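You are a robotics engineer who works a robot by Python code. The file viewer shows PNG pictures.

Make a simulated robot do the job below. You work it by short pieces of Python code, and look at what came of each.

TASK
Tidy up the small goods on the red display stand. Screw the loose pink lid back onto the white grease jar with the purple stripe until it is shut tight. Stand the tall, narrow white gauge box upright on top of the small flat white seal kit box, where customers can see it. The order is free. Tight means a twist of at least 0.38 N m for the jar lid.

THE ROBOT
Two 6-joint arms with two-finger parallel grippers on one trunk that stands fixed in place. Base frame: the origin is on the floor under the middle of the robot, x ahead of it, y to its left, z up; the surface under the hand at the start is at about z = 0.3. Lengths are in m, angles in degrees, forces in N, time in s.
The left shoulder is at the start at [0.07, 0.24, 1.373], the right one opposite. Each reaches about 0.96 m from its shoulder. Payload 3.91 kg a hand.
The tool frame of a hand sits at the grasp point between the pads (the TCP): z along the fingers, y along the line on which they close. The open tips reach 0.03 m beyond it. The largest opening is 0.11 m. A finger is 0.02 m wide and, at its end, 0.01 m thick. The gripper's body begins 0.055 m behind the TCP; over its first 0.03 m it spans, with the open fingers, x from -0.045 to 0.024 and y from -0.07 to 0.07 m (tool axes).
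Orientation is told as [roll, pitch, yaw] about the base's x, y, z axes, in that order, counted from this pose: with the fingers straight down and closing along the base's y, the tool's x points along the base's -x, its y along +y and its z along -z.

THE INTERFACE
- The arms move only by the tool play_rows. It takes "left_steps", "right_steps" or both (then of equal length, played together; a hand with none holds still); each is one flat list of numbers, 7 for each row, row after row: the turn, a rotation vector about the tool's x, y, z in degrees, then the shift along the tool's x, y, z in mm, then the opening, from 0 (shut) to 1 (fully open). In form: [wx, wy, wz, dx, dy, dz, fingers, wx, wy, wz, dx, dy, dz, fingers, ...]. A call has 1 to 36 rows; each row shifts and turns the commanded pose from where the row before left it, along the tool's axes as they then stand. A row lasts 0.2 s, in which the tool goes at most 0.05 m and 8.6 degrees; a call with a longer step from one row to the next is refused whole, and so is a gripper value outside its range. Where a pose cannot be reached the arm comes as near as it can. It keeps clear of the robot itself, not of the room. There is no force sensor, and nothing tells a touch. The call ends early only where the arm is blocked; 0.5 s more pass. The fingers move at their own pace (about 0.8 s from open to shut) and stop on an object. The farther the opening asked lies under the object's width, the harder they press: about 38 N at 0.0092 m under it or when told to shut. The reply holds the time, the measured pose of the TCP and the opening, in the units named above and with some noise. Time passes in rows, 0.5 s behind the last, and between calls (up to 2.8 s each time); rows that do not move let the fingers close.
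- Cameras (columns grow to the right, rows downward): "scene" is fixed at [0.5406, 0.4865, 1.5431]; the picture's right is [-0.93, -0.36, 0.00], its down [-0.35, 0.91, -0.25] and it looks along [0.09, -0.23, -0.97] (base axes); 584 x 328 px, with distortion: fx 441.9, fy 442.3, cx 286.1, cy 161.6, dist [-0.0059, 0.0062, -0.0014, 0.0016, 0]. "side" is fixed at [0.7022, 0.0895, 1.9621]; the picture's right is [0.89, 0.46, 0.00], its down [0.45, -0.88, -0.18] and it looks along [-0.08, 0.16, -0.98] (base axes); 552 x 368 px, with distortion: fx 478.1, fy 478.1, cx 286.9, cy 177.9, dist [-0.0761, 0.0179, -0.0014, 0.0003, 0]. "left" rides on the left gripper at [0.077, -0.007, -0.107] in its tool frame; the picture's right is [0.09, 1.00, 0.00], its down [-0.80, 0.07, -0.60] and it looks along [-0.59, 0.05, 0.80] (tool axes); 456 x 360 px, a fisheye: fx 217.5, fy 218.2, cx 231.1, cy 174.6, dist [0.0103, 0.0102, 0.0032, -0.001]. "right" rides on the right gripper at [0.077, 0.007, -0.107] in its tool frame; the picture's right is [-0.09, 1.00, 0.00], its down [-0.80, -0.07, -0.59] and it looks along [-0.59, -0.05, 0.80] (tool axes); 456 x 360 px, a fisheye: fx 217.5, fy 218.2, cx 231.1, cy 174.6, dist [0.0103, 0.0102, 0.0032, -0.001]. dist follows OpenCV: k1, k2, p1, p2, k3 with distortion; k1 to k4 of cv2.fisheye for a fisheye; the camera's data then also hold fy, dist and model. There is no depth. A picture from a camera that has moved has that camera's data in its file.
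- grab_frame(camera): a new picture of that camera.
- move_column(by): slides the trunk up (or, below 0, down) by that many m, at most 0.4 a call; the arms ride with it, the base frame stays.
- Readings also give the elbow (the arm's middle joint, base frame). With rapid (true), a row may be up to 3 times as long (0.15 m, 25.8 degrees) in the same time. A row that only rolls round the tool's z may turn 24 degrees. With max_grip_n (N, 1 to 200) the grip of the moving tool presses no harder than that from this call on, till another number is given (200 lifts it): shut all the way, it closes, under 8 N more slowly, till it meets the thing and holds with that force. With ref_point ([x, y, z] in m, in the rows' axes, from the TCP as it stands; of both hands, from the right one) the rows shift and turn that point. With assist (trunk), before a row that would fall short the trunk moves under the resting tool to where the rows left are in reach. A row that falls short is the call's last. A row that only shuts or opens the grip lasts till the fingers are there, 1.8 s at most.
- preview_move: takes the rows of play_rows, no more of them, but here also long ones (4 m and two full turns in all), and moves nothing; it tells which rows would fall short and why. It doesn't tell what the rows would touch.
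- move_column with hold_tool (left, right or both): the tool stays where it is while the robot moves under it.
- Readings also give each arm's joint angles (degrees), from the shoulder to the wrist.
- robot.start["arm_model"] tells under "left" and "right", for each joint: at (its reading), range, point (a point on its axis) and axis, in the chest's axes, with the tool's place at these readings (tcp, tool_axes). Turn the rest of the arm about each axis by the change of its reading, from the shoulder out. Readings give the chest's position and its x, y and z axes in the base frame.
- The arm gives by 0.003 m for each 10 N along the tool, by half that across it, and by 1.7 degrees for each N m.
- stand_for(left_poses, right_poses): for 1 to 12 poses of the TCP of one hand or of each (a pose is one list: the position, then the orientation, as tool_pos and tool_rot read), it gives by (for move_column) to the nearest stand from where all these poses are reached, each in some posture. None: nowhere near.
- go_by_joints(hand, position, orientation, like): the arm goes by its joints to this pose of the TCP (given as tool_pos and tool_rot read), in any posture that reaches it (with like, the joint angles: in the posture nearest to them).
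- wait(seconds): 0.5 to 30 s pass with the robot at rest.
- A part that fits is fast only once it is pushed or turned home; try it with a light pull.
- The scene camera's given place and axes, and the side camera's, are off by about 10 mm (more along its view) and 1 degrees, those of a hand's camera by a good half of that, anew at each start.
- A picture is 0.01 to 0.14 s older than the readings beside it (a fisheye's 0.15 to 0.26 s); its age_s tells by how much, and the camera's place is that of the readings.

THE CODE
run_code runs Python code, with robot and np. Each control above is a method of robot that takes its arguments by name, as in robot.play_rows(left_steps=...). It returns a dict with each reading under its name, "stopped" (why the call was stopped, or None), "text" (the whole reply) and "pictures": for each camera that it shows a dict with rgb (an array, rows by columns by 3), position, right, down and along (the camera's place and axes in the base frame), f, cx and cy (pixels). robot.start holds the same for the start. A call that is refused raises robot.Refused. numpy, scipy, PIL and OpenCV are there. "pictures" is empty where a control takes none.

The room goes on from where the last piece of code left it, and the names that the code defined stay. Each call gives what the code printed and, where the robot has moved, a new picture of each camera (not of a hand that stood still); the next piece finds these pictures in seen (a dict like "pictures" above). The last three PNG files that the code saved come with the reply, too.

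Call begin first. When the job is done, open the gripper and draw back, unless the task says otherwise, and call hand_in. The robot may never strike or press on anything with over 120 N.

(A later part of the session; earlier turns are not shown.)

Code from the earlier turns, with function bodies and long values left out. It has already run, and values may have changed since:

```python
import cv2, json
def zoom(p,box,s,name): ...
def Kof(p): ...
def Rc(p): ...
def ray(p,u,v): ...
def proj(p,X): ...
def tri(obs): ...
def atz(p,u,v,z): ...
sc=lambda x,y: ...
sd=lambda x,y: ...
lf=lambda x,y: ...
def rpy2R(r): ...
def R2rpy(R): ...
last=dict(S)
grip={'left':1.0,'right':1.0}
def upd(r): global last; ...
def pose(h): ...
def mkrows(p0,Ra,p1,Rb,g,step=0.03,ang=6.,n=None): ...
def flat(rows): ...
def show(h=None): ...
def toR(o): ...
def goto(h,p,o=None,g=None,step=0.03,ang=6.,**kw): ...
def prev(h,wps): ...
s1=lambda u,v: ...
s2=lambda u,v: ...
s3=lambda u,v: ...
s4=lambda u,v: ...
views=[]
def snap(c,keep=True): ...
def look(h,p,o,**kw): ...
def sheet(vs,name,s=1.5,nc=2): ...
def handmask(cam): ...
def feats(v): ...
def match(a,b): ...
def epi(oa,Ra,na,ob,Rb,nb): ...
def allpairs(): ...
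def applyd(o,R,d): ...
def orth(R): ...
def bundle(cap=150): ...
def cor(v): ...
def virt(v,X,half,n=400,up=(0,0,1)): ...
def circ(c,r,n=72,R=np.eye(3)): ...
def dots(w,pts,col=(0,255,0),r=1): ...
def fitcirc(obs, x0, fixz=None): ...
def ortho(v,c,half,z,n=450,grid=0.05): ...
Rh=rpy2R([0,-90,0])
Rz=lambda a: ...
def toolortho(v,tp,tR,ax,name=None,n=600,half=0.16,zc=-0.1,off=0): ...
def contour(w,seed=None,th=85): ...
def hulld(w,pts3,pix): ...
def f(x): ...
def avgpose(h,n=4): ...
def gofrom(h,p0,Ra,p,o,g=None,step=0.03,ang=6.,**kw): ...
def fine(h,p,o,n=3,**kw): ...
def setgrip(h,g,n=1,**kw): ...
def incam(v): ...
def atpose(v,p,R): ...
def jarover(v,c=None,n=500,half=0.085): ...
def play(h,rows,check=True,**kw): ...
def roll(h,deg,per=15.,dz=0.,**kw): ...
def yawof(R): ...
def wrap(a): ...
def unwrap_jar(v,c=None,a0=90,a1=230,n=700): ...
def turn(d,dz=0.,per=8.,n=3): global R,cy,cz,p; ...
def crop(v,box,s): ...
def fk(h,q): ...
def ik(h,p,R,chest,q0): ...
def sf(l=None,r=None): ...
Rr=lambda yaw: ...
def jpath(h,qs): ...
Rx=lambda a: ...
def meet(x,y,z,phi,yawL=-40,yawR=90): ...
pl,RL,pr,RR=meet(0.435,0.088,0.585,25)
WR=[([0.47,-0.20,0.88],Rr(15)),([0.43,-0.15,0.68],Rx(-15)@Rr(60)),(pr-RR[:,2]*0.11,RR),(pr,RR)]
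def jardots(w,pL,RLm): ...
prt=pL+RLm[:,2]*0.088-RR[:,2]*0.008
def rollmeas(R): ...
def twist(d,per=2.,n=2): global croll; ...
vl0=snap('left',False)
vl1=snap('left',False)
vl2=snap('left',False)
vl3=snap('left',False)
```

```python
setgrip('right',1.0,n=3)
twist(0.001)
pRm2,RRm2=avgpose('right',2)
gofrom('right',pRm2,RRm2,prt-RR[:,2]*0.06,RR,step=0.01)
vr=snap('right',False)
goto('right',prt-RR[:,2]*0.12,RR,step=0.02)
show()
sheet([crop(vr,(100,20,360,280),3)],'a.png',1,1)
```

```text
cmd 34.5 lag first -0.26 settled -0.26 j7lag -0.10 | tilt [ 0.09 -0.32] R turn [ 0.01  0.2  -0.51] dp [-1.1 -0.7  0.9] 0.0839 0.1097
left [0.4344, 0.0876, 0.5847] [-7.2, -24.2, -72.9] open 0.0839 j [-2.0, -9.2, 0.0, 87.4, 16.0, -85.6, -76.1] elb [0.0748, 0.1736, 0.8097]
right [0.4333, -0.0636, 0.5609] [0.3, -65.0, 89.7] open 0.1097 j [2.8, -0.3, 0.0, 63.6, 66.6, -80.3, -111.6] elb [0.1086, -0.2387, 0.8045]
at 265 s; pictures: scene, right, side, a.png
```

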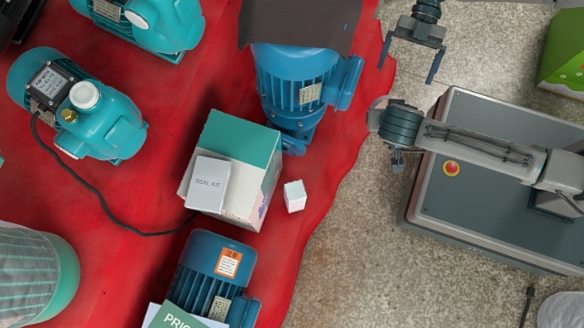

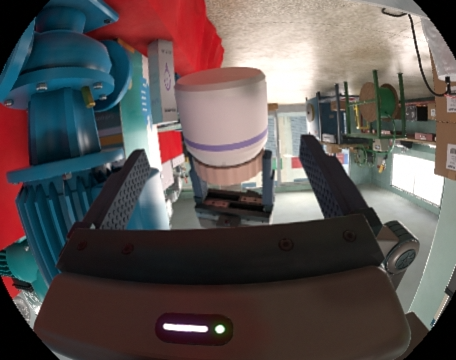

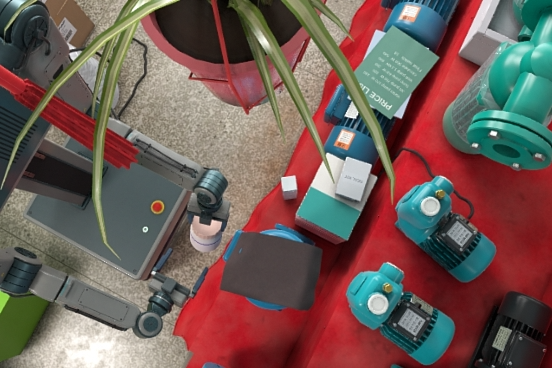

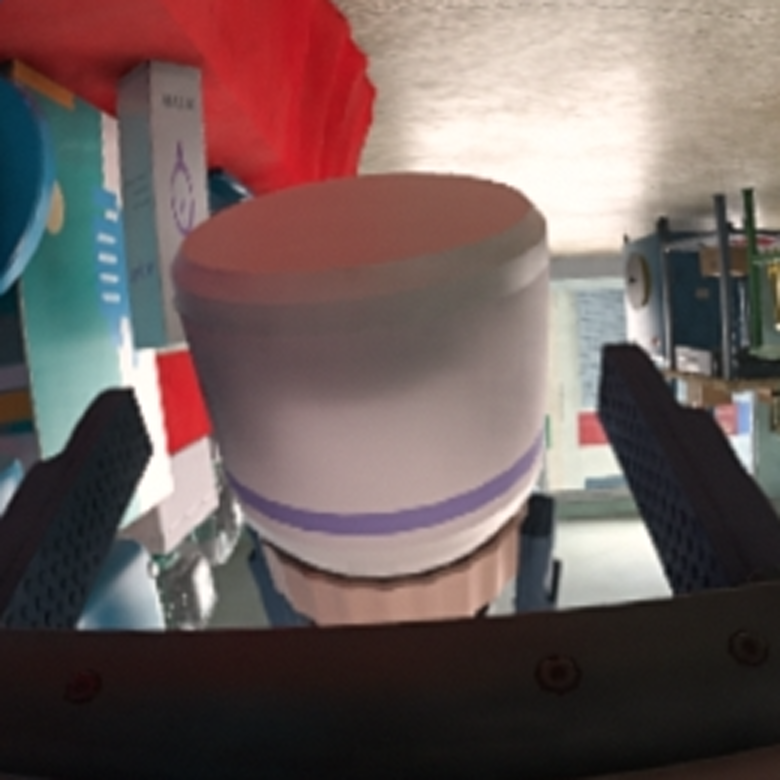

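```python
goto('right',*WR[1],step=0.025,ang=5);goto('right',*WR[0],step=0.025,ang=5);goto('right',[0.48,-0.24,1.0],Rh,step=0.025,ang=5)
goto('left',[0.44,0.19,0.65],Rx(-10)@rpy2R([0,0,-85]),step=0.015,ang=3)
goto('left',[0.48,0.23,0.73],[0,0,-100],step=0.015,ang=3)
goto('left',[0.57,0.26,0.775],[0,0,-110],step=0.015,ang=3)
goto('left',[0.66,0.255,0.795],[0,0,-110],step=0.015)
fine('left',[0.7247,0.2595,0.793],[0,0,-110],step=0.012)
p,R=avgpose('left');print(p,R2rpy(R));show()
v=atpose(snap('left',False),p,R)
def unwrap2(v,c,dz,a0=20,a1=170):
    q=dict(v);q.pop('fit',None);q['position']=np.array(v['position'])-[0,0,dz];return unwrap_jar(q,c,a0,a1)
sheet([unwrap_jar(views[10],a0=20,a1=170),unwrap_jar(views[4],a0=20,a1=170),unwrap2(v,p,p[2]-0.754),unwrap2(snap('scene',False),p,p[2]-0.754)],'a.png',1.5,1)
```

```text
[0.727  0.2595 0.7943] [  -0.1    0.2 -110.1]
left [0.727, 0.2596, 0.7943] [-0.1, 0.2, -110.1] open 0.0839 j [43.7, 1.8, 0.0, 58.5, 1.1, -102.0, -111.1] elb [0.3677, 0.2537, 0.9303]
right [0.479, -0.2405, 1.0004] [-66.8, -89.6, 66.6] open 0.1097 j [-15.4, 0.4, 0.0, 140.6, -0.6, -35.2, 0.6] elb [-0.0208, -0.2441, 0.8111]
at 284 s; pictures: scene, right, left, side, a.png
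```

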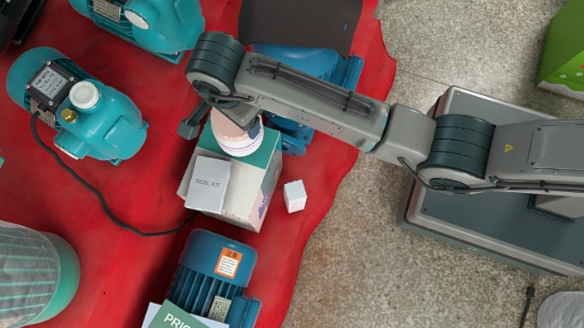

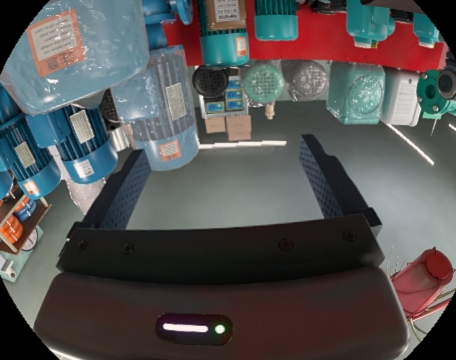

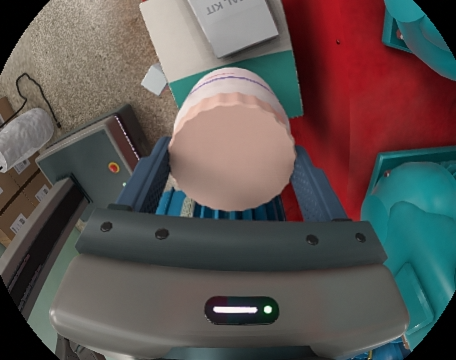

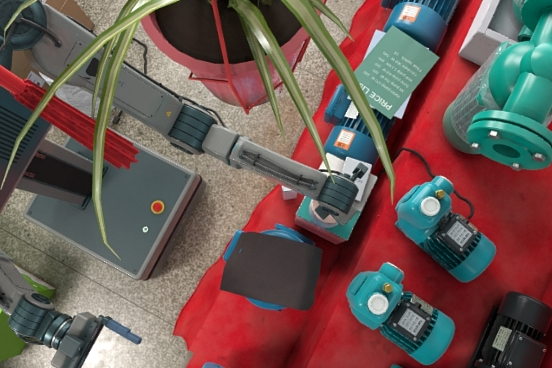

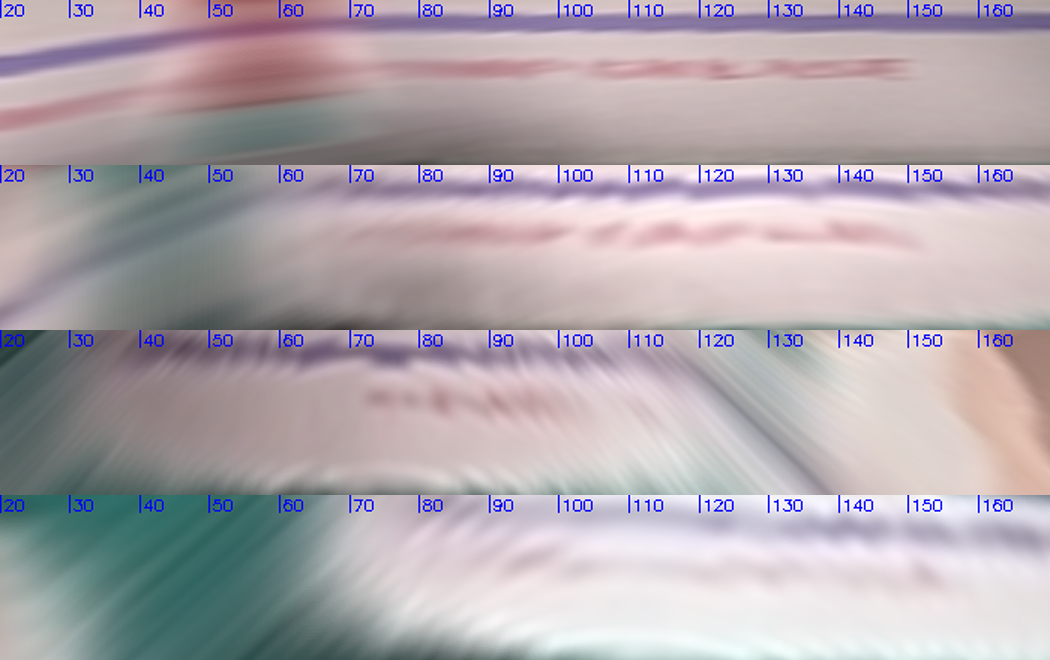

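```python
gofrom('left',p,R,[0.7247,0.2605,0.760],[0,0,-110.5],step=0.006)
p,R=avgpose('left',3);print(p,R2rpy(R));cz=p[2]
for i in range(7):
    play('left',[[0,0,0,0,0,1.5,0]]);cz-=0.0015
    p,R=avgpose('left',2);print('cmd z %.4f'%cz,p,R2rpy(R),'lag %.1f'%((p[2]-cz)*1000),last['left_opening'])
    if p[2]-cz>0.003 or cz<0.7515: break
```

```text
[0.7252 0.2611 0.7587] [   0.    -0.2 -110.6]
cmd z 0.7572 [0.7238 0.2616 0.7573] [   0.    -0.2 -110.6] lag 0.1 0.0839
cmd z 0.7557 [0.7241 0.2609 0.7563] [   0.    -0.2 -110.6] lag 0.6 0.0839
cmd z 0.7542 [0.7239 0.2619 0.7547] [   0.    -0.2 -110.6] lag 0.5 0.0839
cmd z 0.7527 [0.7233 0.2607 0.7533] [   0.    -0.2 -110.6] lag 0.6 0.0839
cmd z 0.7512 [0.7238 0.2607 0.7531] [  -0.1   -0.2 -110.6] lag 1.9 0.0839
at 295 s; pictures: scene, right, left, side
```

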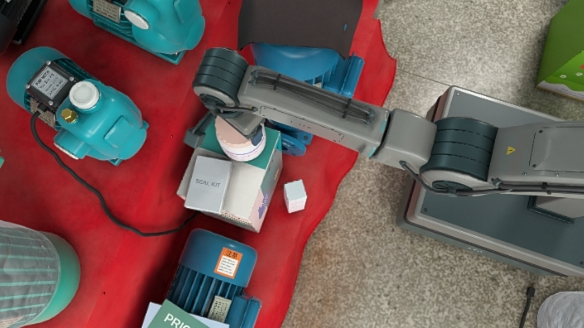

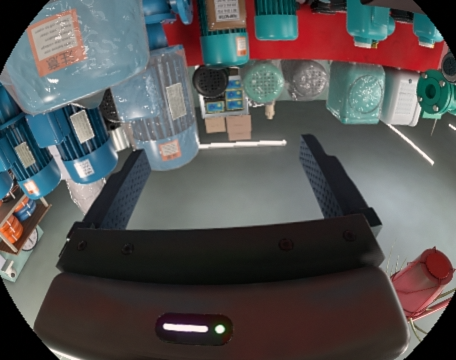

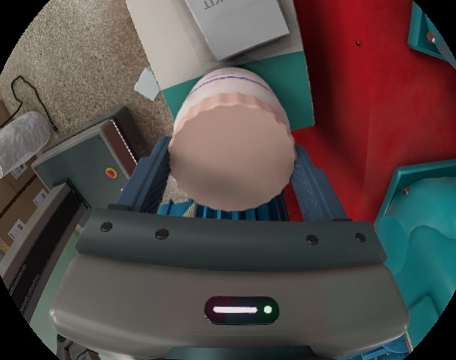

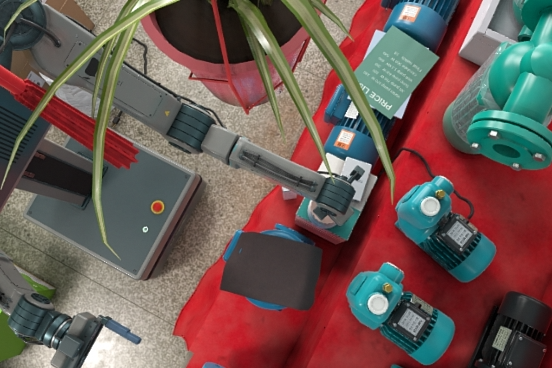

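```python
setgrip('left',1.0,n=3)
goto('left',[0.722,0.262,0.815],step=0.012)
goto('left',[0.70,0.28,0.82],[0,0,-35],step=0.02,ang=8)
va=look('left',[0.60,0.40,0.77],[0,-45,-35],step=0.02);views.pop()
w=virt(va,[0.725,0.261,0.685],0.085,600)
sheet([virt(views[10],[0.725,0.261,0.685],0.085,600),w],'a.png',1,2)
sheet([unwrap_jar(views[10],a0=60,a1=200),unwrap_jar(va,a0=60,a1=200)],'b.png',1.5,1)
```

```text
left [0.6017, 0.4012, 0.7683] [0.0, -45.2, -34.9] open 0.1099 j [6.8, 33.7, 0.0, 90.4, 61.4, -60.5, -40.6] elb [0.1317, 0.4638, 0.8754]
at 304 s; pictures: scene, left, side, a.png, b.png
```

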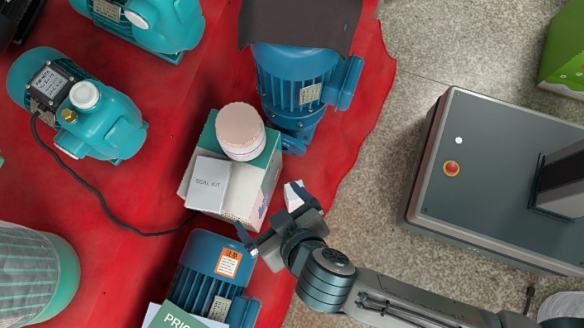

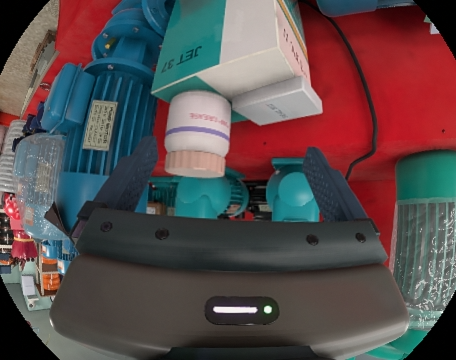

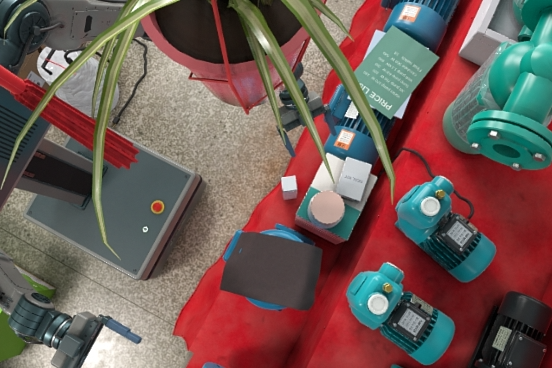

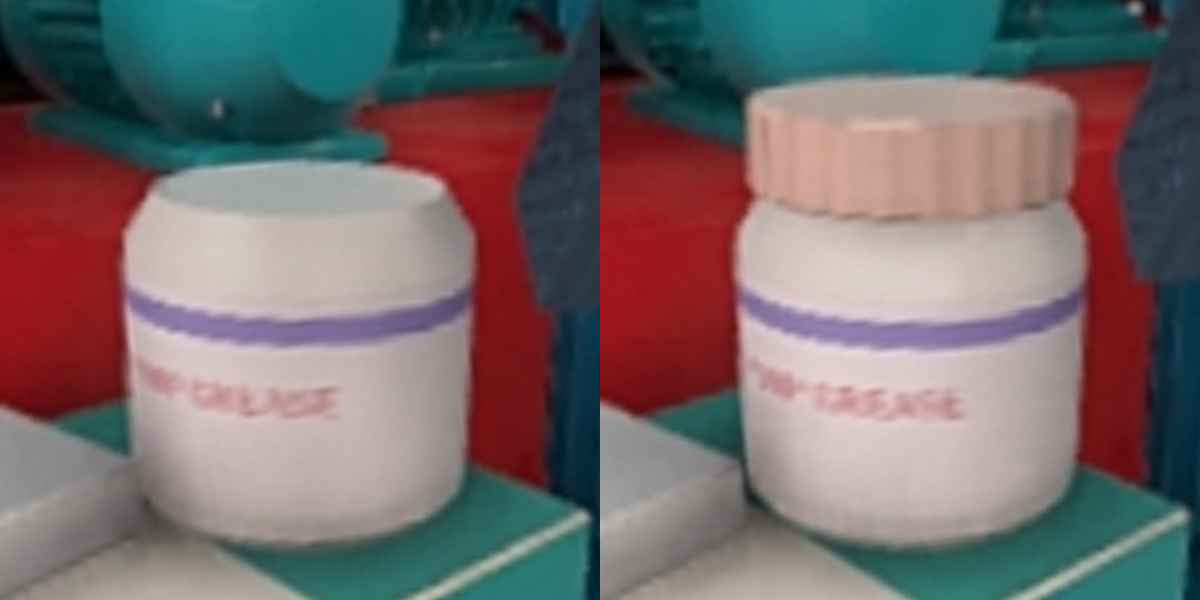

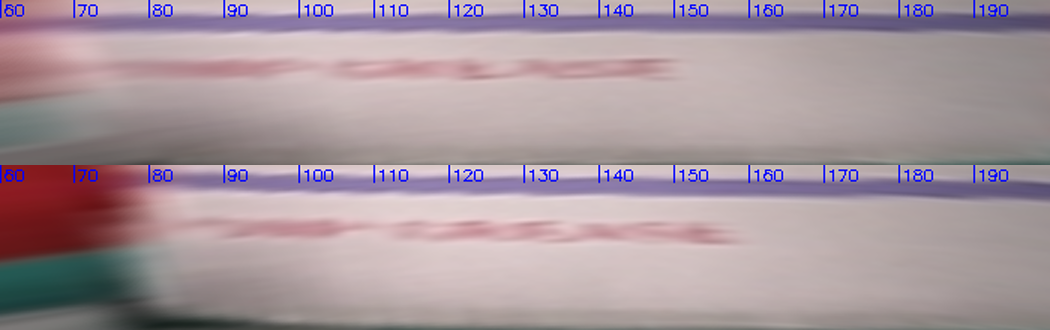

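```python
def boxpts(x):
    cx,cy_,yaw,a,b,z0,z1=x;Rm=Rz(yaw)
    return np.array([[cx,cy_,z]+Rm@[sa*a/2,sb*b/2,0] for z in(z1,z0) for sa,sb in((1,1),(1,-1),(-1,-1),(-1,1))])
def drawbox(w,x,col=(0,255,0)):
    w=dict(w);im=w['rgb'].copy();uv=proj(w,boxpts(x))
    for i,j in [(0,1),(1,2),(2,3),(3,0),(4,5),(5,6),(6,7),(7,4),(0,4),(1,5),(2,6),(3,7)]:
        for t in np.linspace(0,1,9): 
            a=uv[i]*(1-t)+uv[j]*t;cv2.circle(im,(int(a[0]*8),int(a[1]*8)),8,col,-1,cv2.LINE_AA,3)
    w['rgb']=im;return w
GB=[0.588,0.302,35,0.043,0.043,0.30,0.49]
wg=[virt(views[i],[0.588,0.302,0.42],0.12,450,up=(0.3,0,1)) for i in (1,4,8,11,12,13)]
sheet(wg,'a.png',1,3)
sheet([ortho(views[i],(0.588,0.302),0.05,0.49,grid=0.02) for i in(2,3,4,5,8,11)],'b.png',1,3)
```

```text
at 304 s; pictures: a.png, b.png
```

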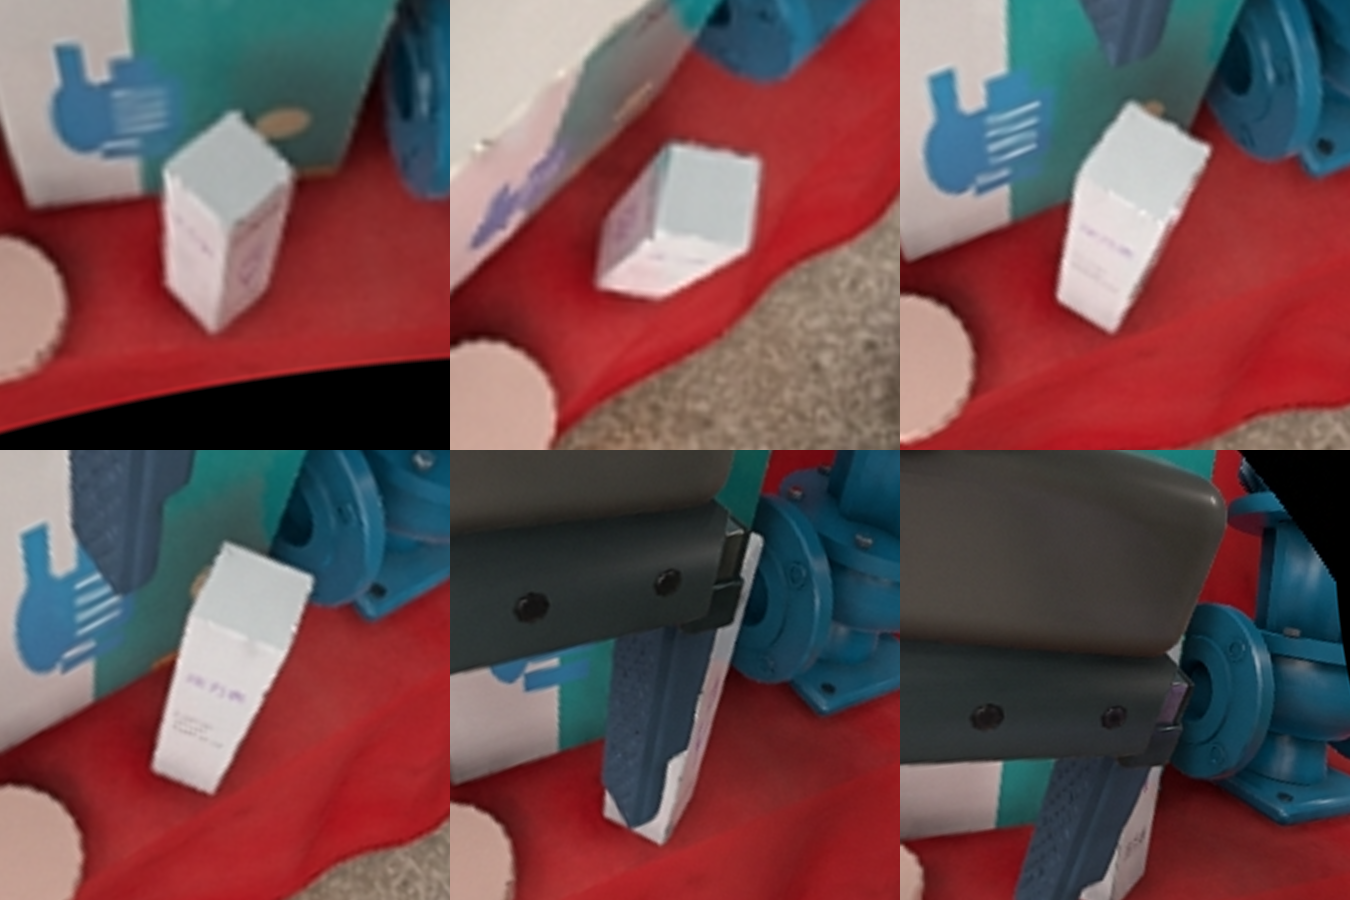

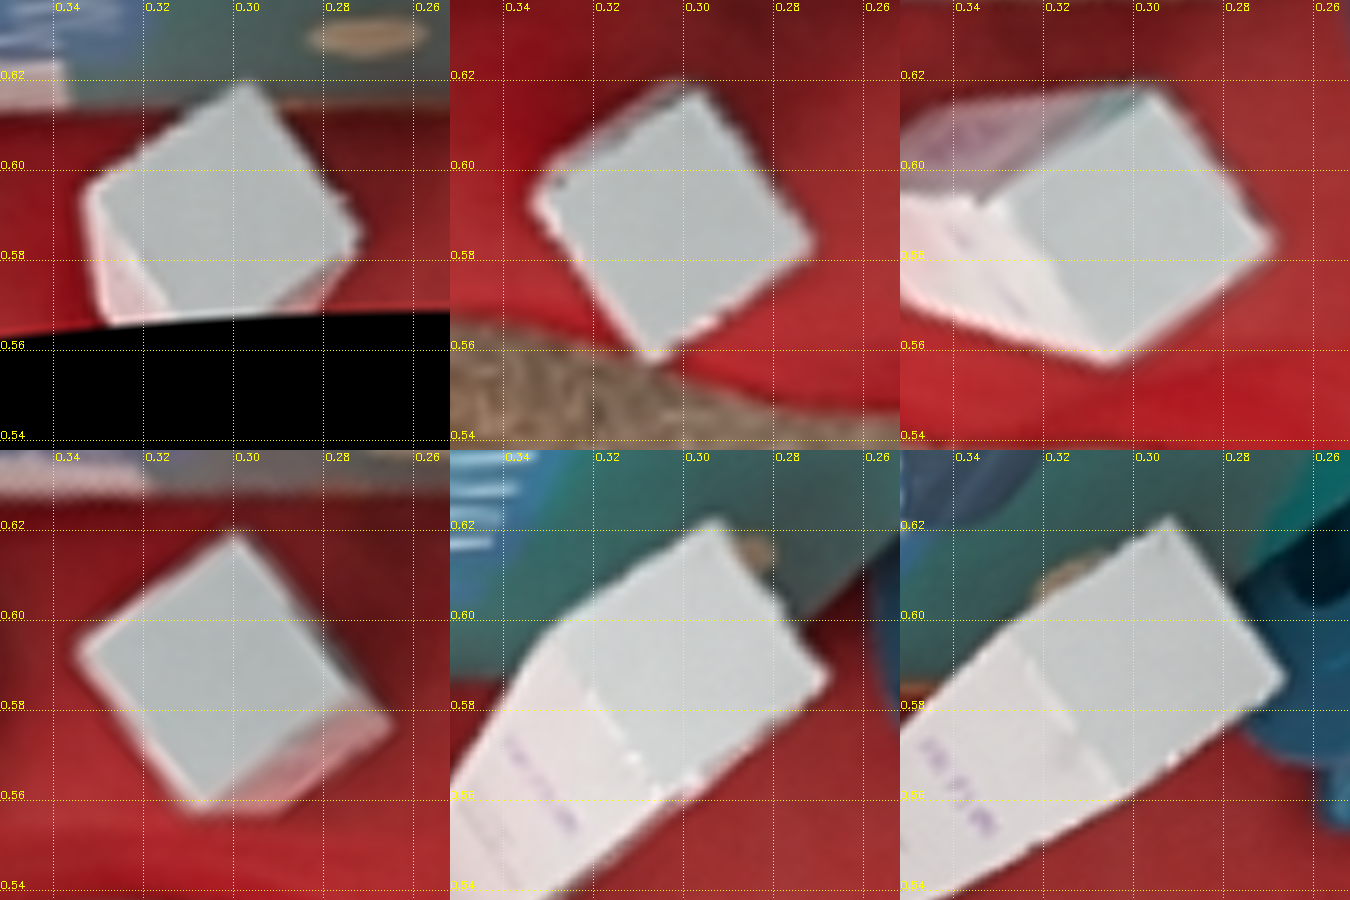

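```python
GB=[0.588,0.3025,37.3,0.044,0.044,0.30,0.496]
RG=rpy2R([0,-20,37.3])
goto('left',[0.57,0.33,0.72],rpy2R([0,-20,10]),step=0.02,g=0.75)
goto('left',[0.575,0.295,0.63],RG,step=0.02)
p,R=avgpose('left',2);v1=atpose(snap('left',False),p,R)
gofrom('left',p,R,[0.583,0.299,0.555],RG,step=0.012)
p,R=avgpose('left',3);print(p,R2rpy(R));show('left');v2=atpose(snap('left',False),p,R)
wv=[virt(v,[0.588,0.302,0.44],0.12,700,up=(0.3,0.2,1)) for v in(v1,v2)]
sheet([drawbox(w,GB) for w in wv],'a.png',1,2)
```

```text
[0.5845 0.2991 0.5545] [  0.3 -20.   37.4]
left [0.5845, 0.2991, 0.5545] [0.3, -20.0, 37.4] open 0.0831 j [12.9, 1.9, 0.0, 66.9, -11.5, -64.4, 40.9] elb [0.1792, 0.2534, 0.8157]
at 312 s; pictures: scene, left, side, a.png
```

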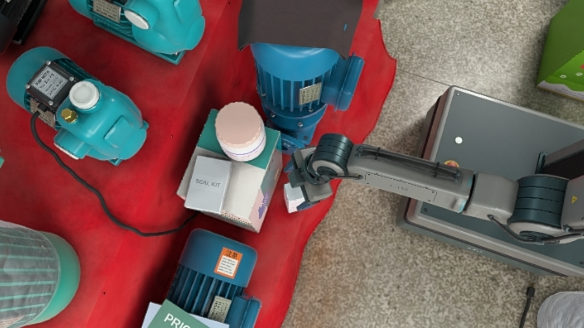

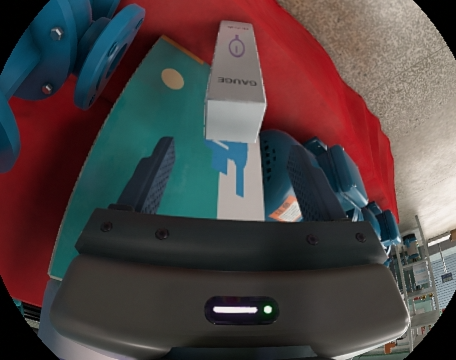

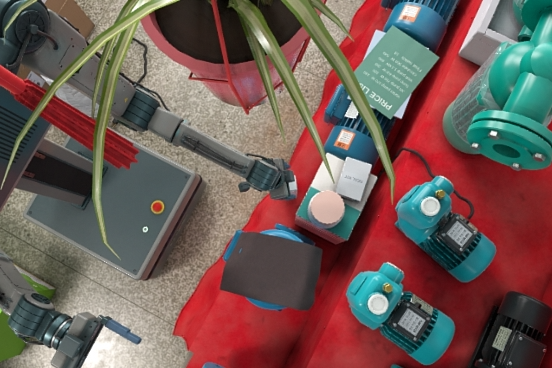

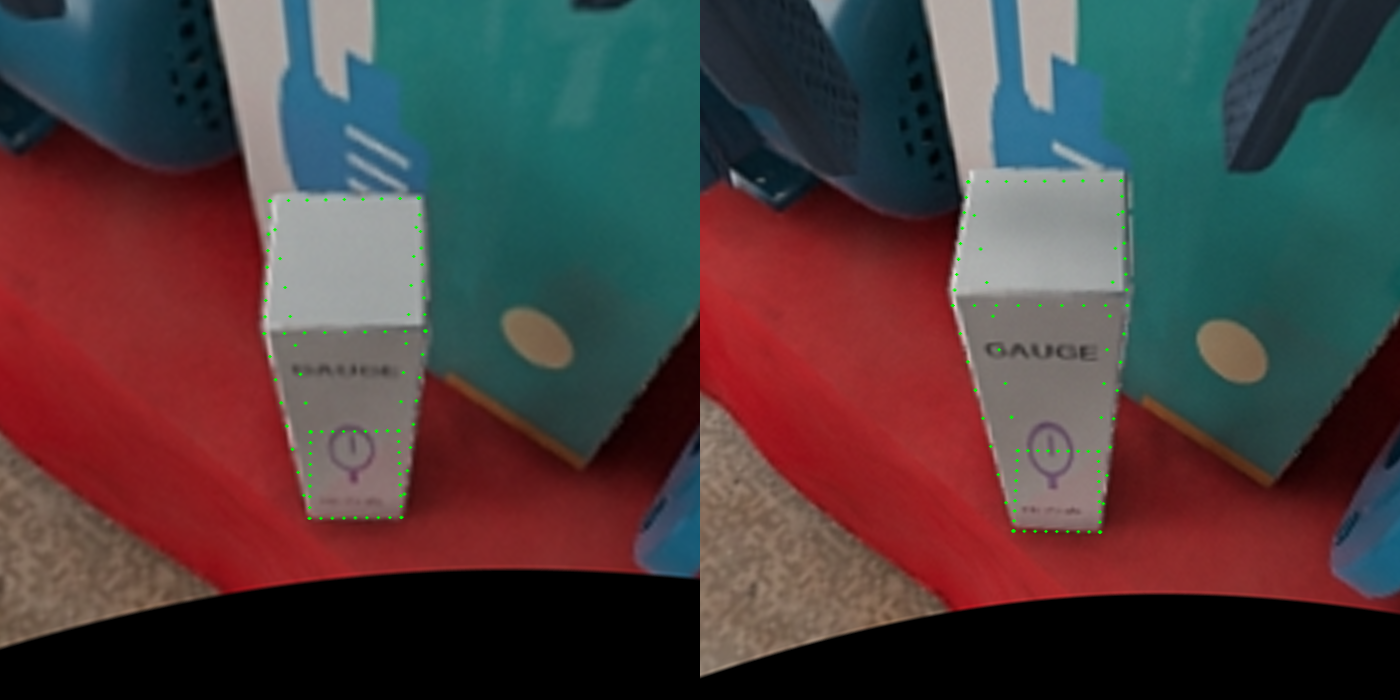

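```python
GB[6]=0.500
gp=np.array([0.5882,0.3026,0.478])-0.003*np.array([np.cos(np.radians(37.3)),np.sin(np.radians(37.3)),0])
gofrom('left',p,R,gp,RG,step=0.01)
p,R=avgpose('left',3);print(p,R2rpy(R),R.T@(p-gp)*1000);va=atpose(snap('left',False),p,R)
sheet([crop(va,(110,0,350,240),3)],'a.png',1,1)
```

```text
[0.5851 0.3016 0.4789] [ -0.3 -20.2  37.5] [-0.2029  1.0725 -0.89  ]
at 316 s; pictures: scene, left, side, a.png
```

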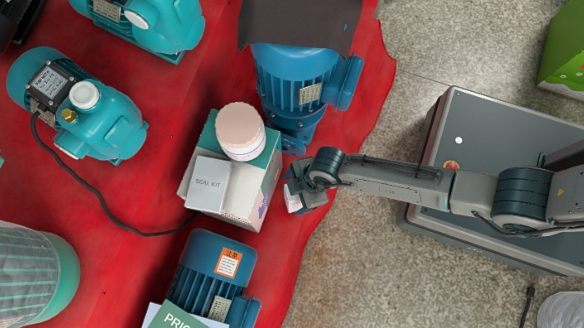

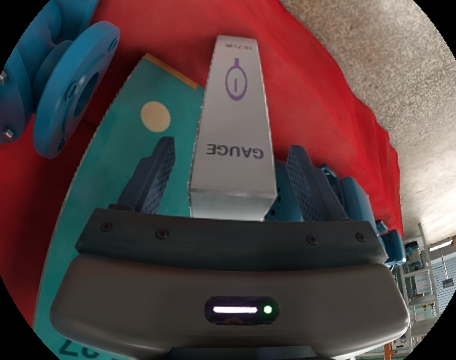

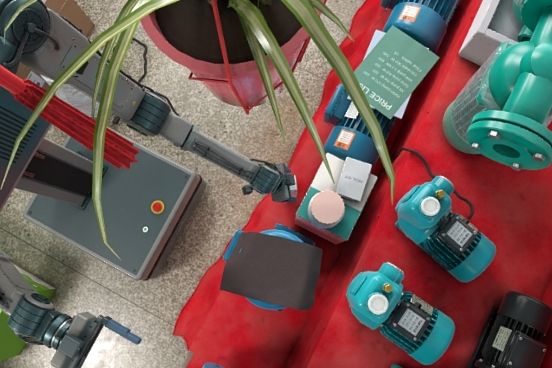

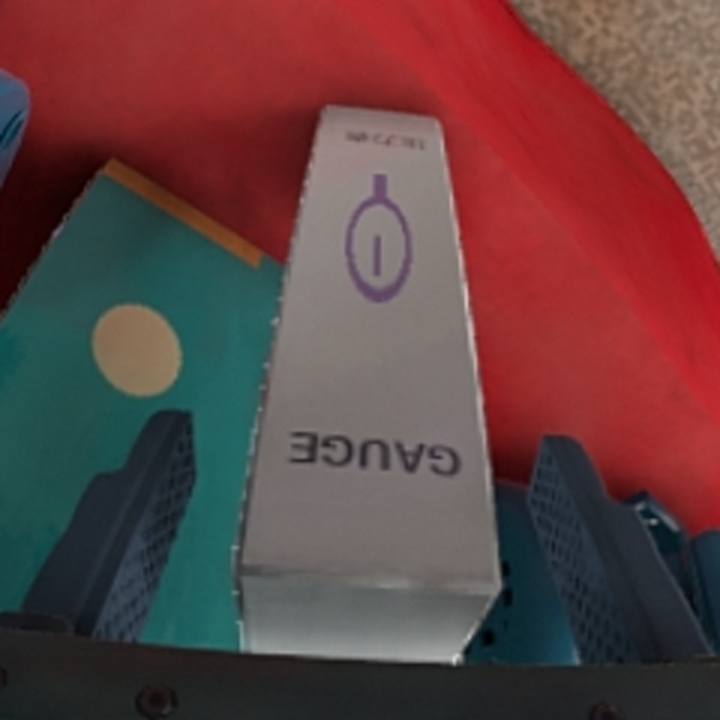

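```python
setgrip('left',0.0,max_grip_n=6);setgrip('left',0.0,n=2);print(last['left_opening'])
setgrip('left',0.0,n=4,max_grip_n=16)
p,R=avgpose('left',3);print(p,R2rpy(R),last['left_opening']);GP=(p,R);vb=atpose(snap('left',False),p,R)
gofrom('left',p,R,p+[-0.001,0,0.025],R,step=0.006)
p,R=avgpose('left',2);print(p,R2rpy(R),last['left_opening']);vc=atpose(snap('left',False),p,R)
sheet([crop(v,(150,0,320,240),3) for v in(va,vb,vc)],'a.png',1,3)
```

```text
0.0445
[0.5858 0.3005 0.4779] [ -0.1 -20.1  37.2] 0.0442
[0.5854 0.301  0.5018] [ -0.2 -20.1  37.2] 0.0442
at 324 s; pictures: scene, left, side, a.png
```

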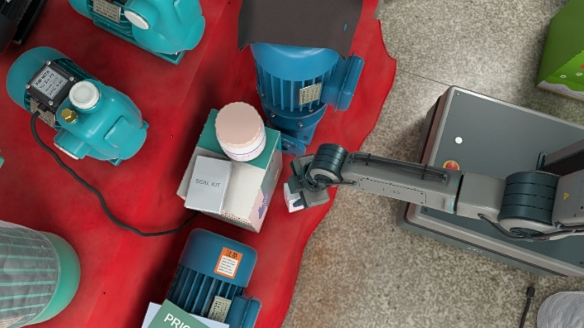

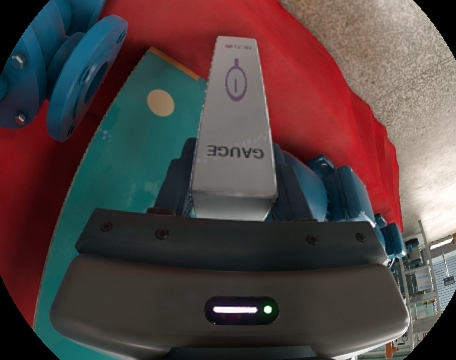

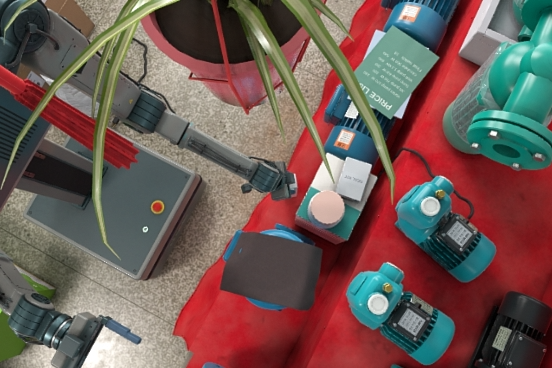

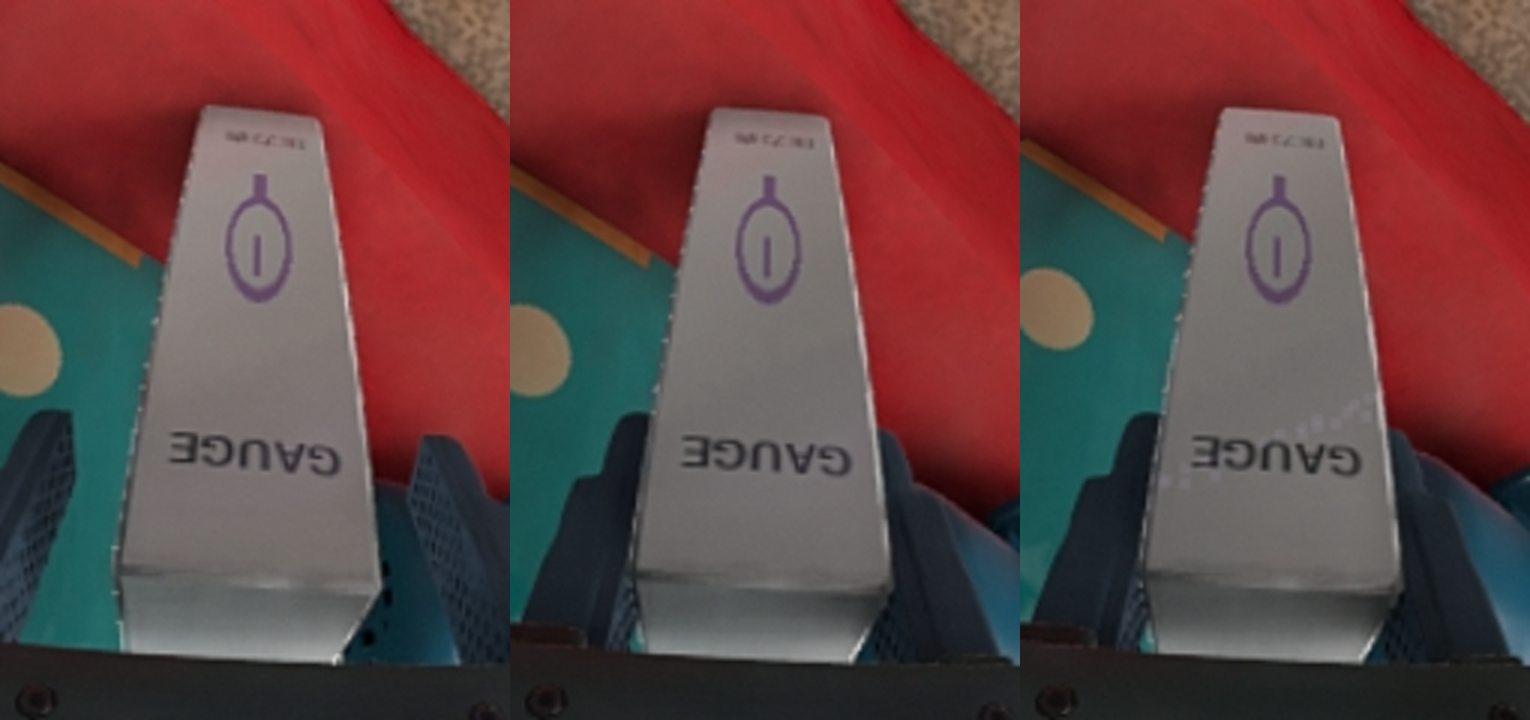

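```python
RP=Rz(7.5-37.2)@GP[1]
goto('left',[0.575,0.32,0.66],GP[1],step=0.015)
goto('left',[0.585,0.375,0.80],RP,step=0.015,ang=3)
goto('left',[0.60,0.376,0.87],RP,step=0.015)
p,R=avgpose('left',2);v1=atpose(snap('left',False),p,R);s=snap('scene',False);print(p,R2rpy(R));show('left')
SEAL=[0.7515,0.376,7.5,0.073,0.106,0.633,0.657]
sheet([drawbox(virt(v,[0.7515,0.376,0.65],0.09,450,up=(1,0,1)),SEAL) for v in(views[9],views[10],views[4],va if False else views[2],views[6],s)],'a.png',1,3)
```

```text
[0.5994 0.3744 0.8712] [  0.  -20.5   7.4]
left [0.5994, 0.3744, 0.8713] [0.0, -20.5, 7.4] open 0.0442 j [20.8, 21.7, 0.0, 104.7, 19.7, -104.2, 11.8] elb [0.2266, 0.3946, 0.8647]
at 333 s; pictures: scene, left, side, a.png
```

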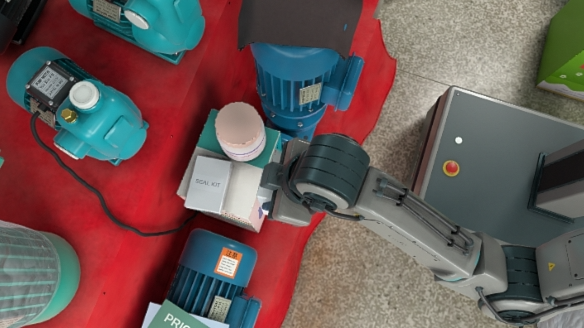

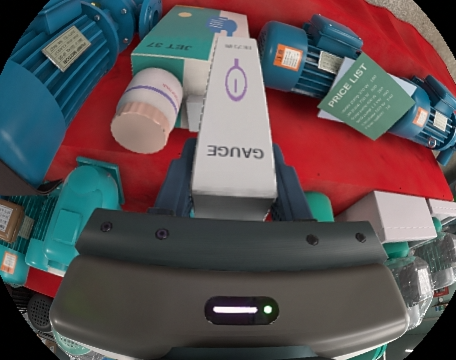

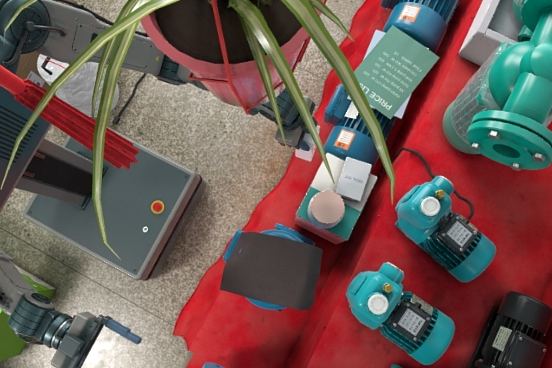

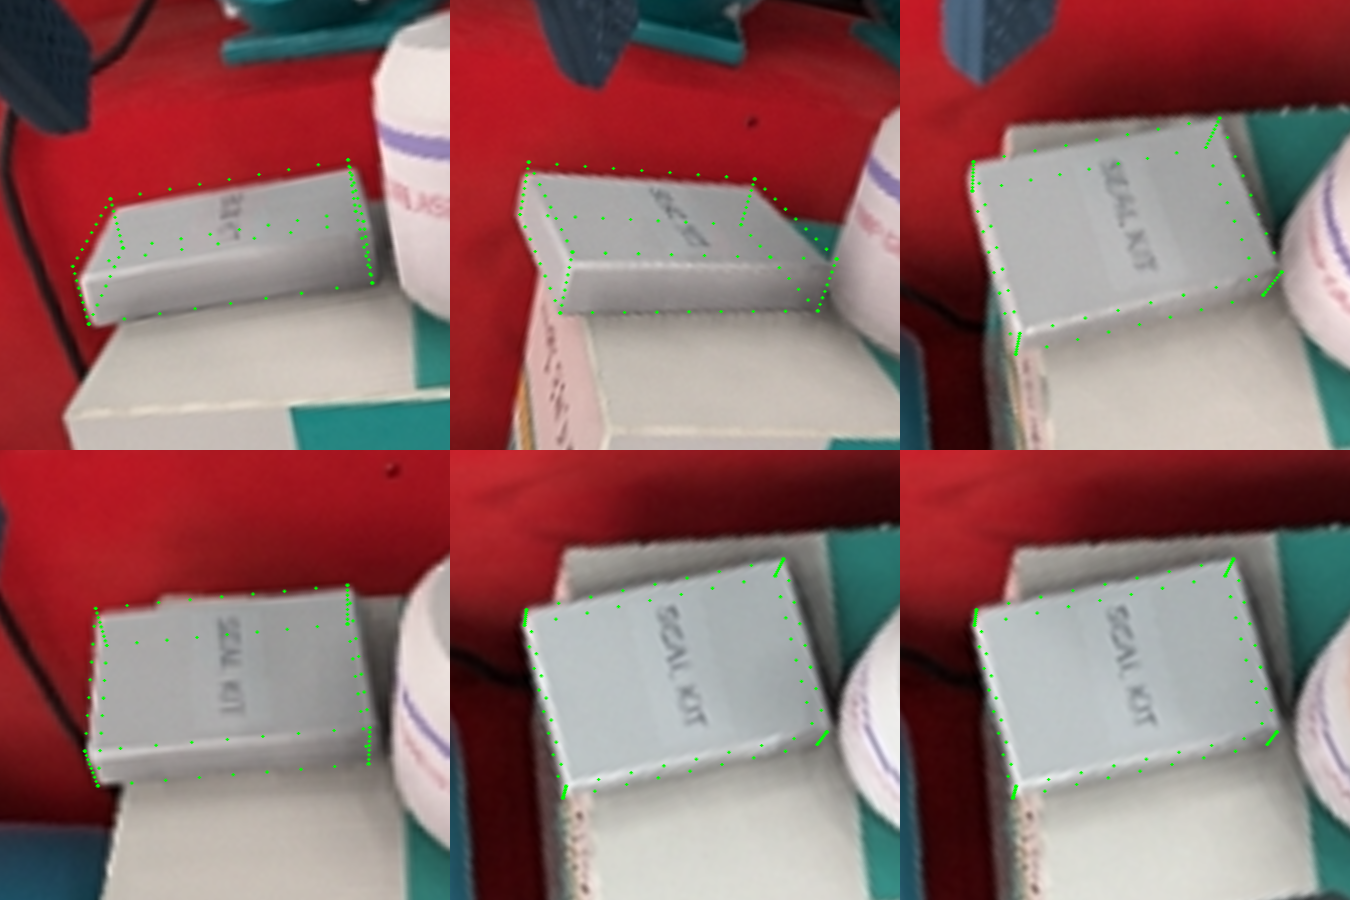

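```python
tp=np.array([0.7487,0.3735,0.832])
gofrom('left',p,R,[tp[0],tp[1],0.865],RP,step=0.012)
p,R=avgpose('left',3);print(p,R2rpy(R))
gofrom('left',p,R,[tp[0],tp[1],0.840],RP,step=0.005)
p,R=avgpose('left',3);print(p,R2rpy(R));cz=p[2]
vd=atpose(snap('left',False),p,R)
def down(h,mm):
    d=pose(h)[1].T@np.array([0,0,-mm]);return play(h,[[0,0,0,*d,grip[h]]])
for i in range(8):
    down('left',1.5);cz-=0.0015
    p,R=avgpose('left',2);print('cmd z %.4f'%cz,p,R2rpy(R),'lag %.1f'%((p[2]-cz)*1000),last['left_opening'])
    if p[2]-cz>0.0022 or cz<0.8285: break
ve=atpose(snap('left',False),p,R)
sheet([crop(v,(150,0,320,240),3) for v in(vc,vd,ve)],'a.png',1,3)
```

```text
[0.746  0.3741 0.8647] [ -0.1 -20.1   7.4]
[0.7503 0.3738 0.842 ] [ -0.1 -20.1   7.4]
cmd z 0.8405 [0.7499 0.3727 0.8393] [ -0.1 -20.1   7.4] lag -1.2 0.0442
cmd z 0.8390 [0.7497 0.3726 0.8397] [ -0.1 -20.1   7.4] lag 0.7 0.0442
cmd z 0.8375 [0.7504 0.3719 0.8354] [ -0.1 -20.1   7.4] lag -2.1 0.0442
cmd z 0.8360 [0.7483 0.3714 0.8345] [ -0.1 -20.1   7.4] lag -1.6 0.0442
cmd z 0.8345 [0.7495 0.3728 0.8327] [ -0.1 -20.1   7.4] lag -1.8 0.0442
cmd z 0.8330 [0.7497 0.3738 0.8316] [ -0.1 -20.1   7.4] lag -1.4 0.0442
cmd z 0.8315 [0.7497 0.3741 0.83  ] [ -0.1 -20.1   7.4] lag -1.5 0.0442
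cmd z 0.8300 [0.7506 0.3726 0.8295] [ -0.1 -20.4   7.4] lag -0.5 0.0442
at 353 s; pictures: scene, left, side, a.png
```

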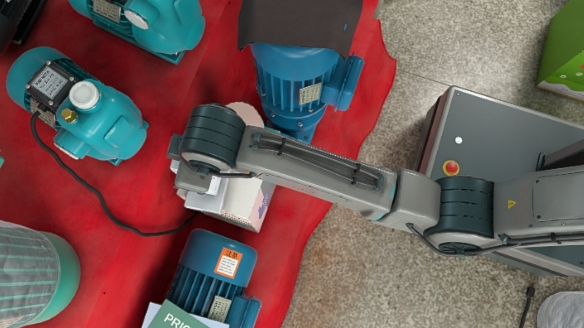

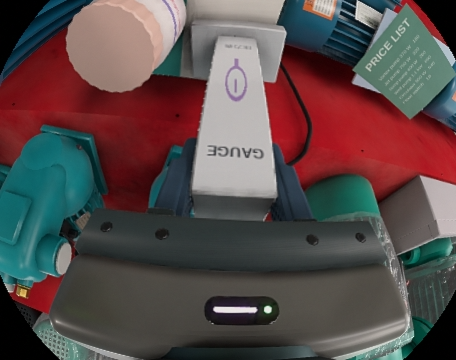

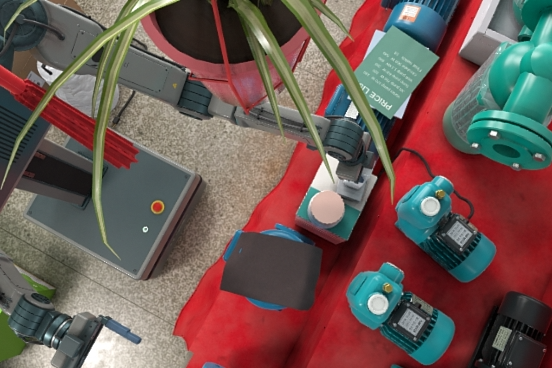

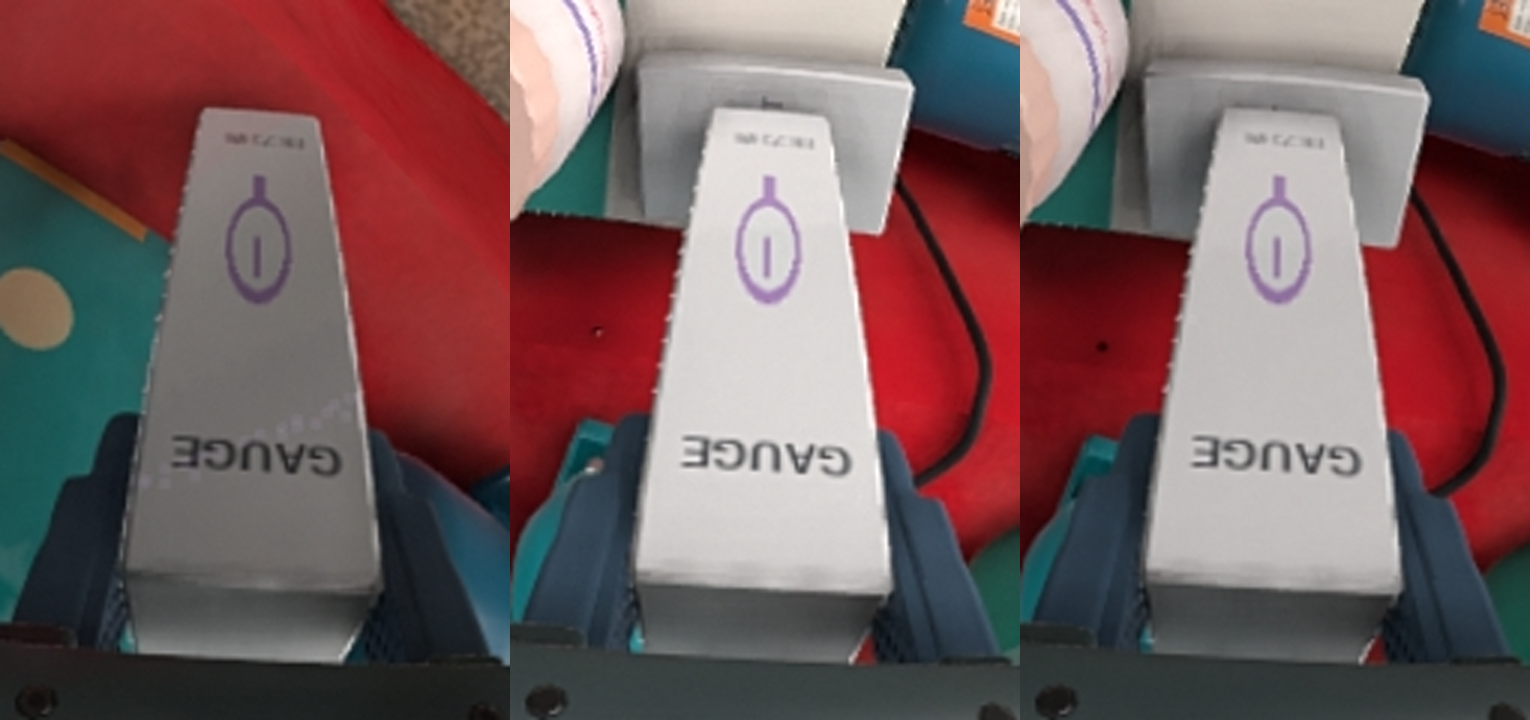

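```python
for i in range(3):
    z0=p[2];down('left',1.2);cz-=0.0012
    p,R=avgpose('left',2);print('cmd z %.4f'%cz,p,R2rpy(R),'lag %.1f'%((p[2]-cz)*1000),last['left_opening'])
    if p[2]-cz>0.0004: break
vf=atpose(snap('left',False),p,R)
sheet([crop(v,(170,0,310,100),5) for v in(ve,vf)],'a.png',1,2)
print(np.abs(vf['rgb'][:100].astype(int)-ve['rgb'][:100]).mean())
```

```text
cmd z 0.8288 [0.7504 0.3725 0.8294] [ -0.1 -20.4   7.4] lag 0.6 0.0442
13.236440058479532
at 355 s; pictures: scene, right, side, a.png
```

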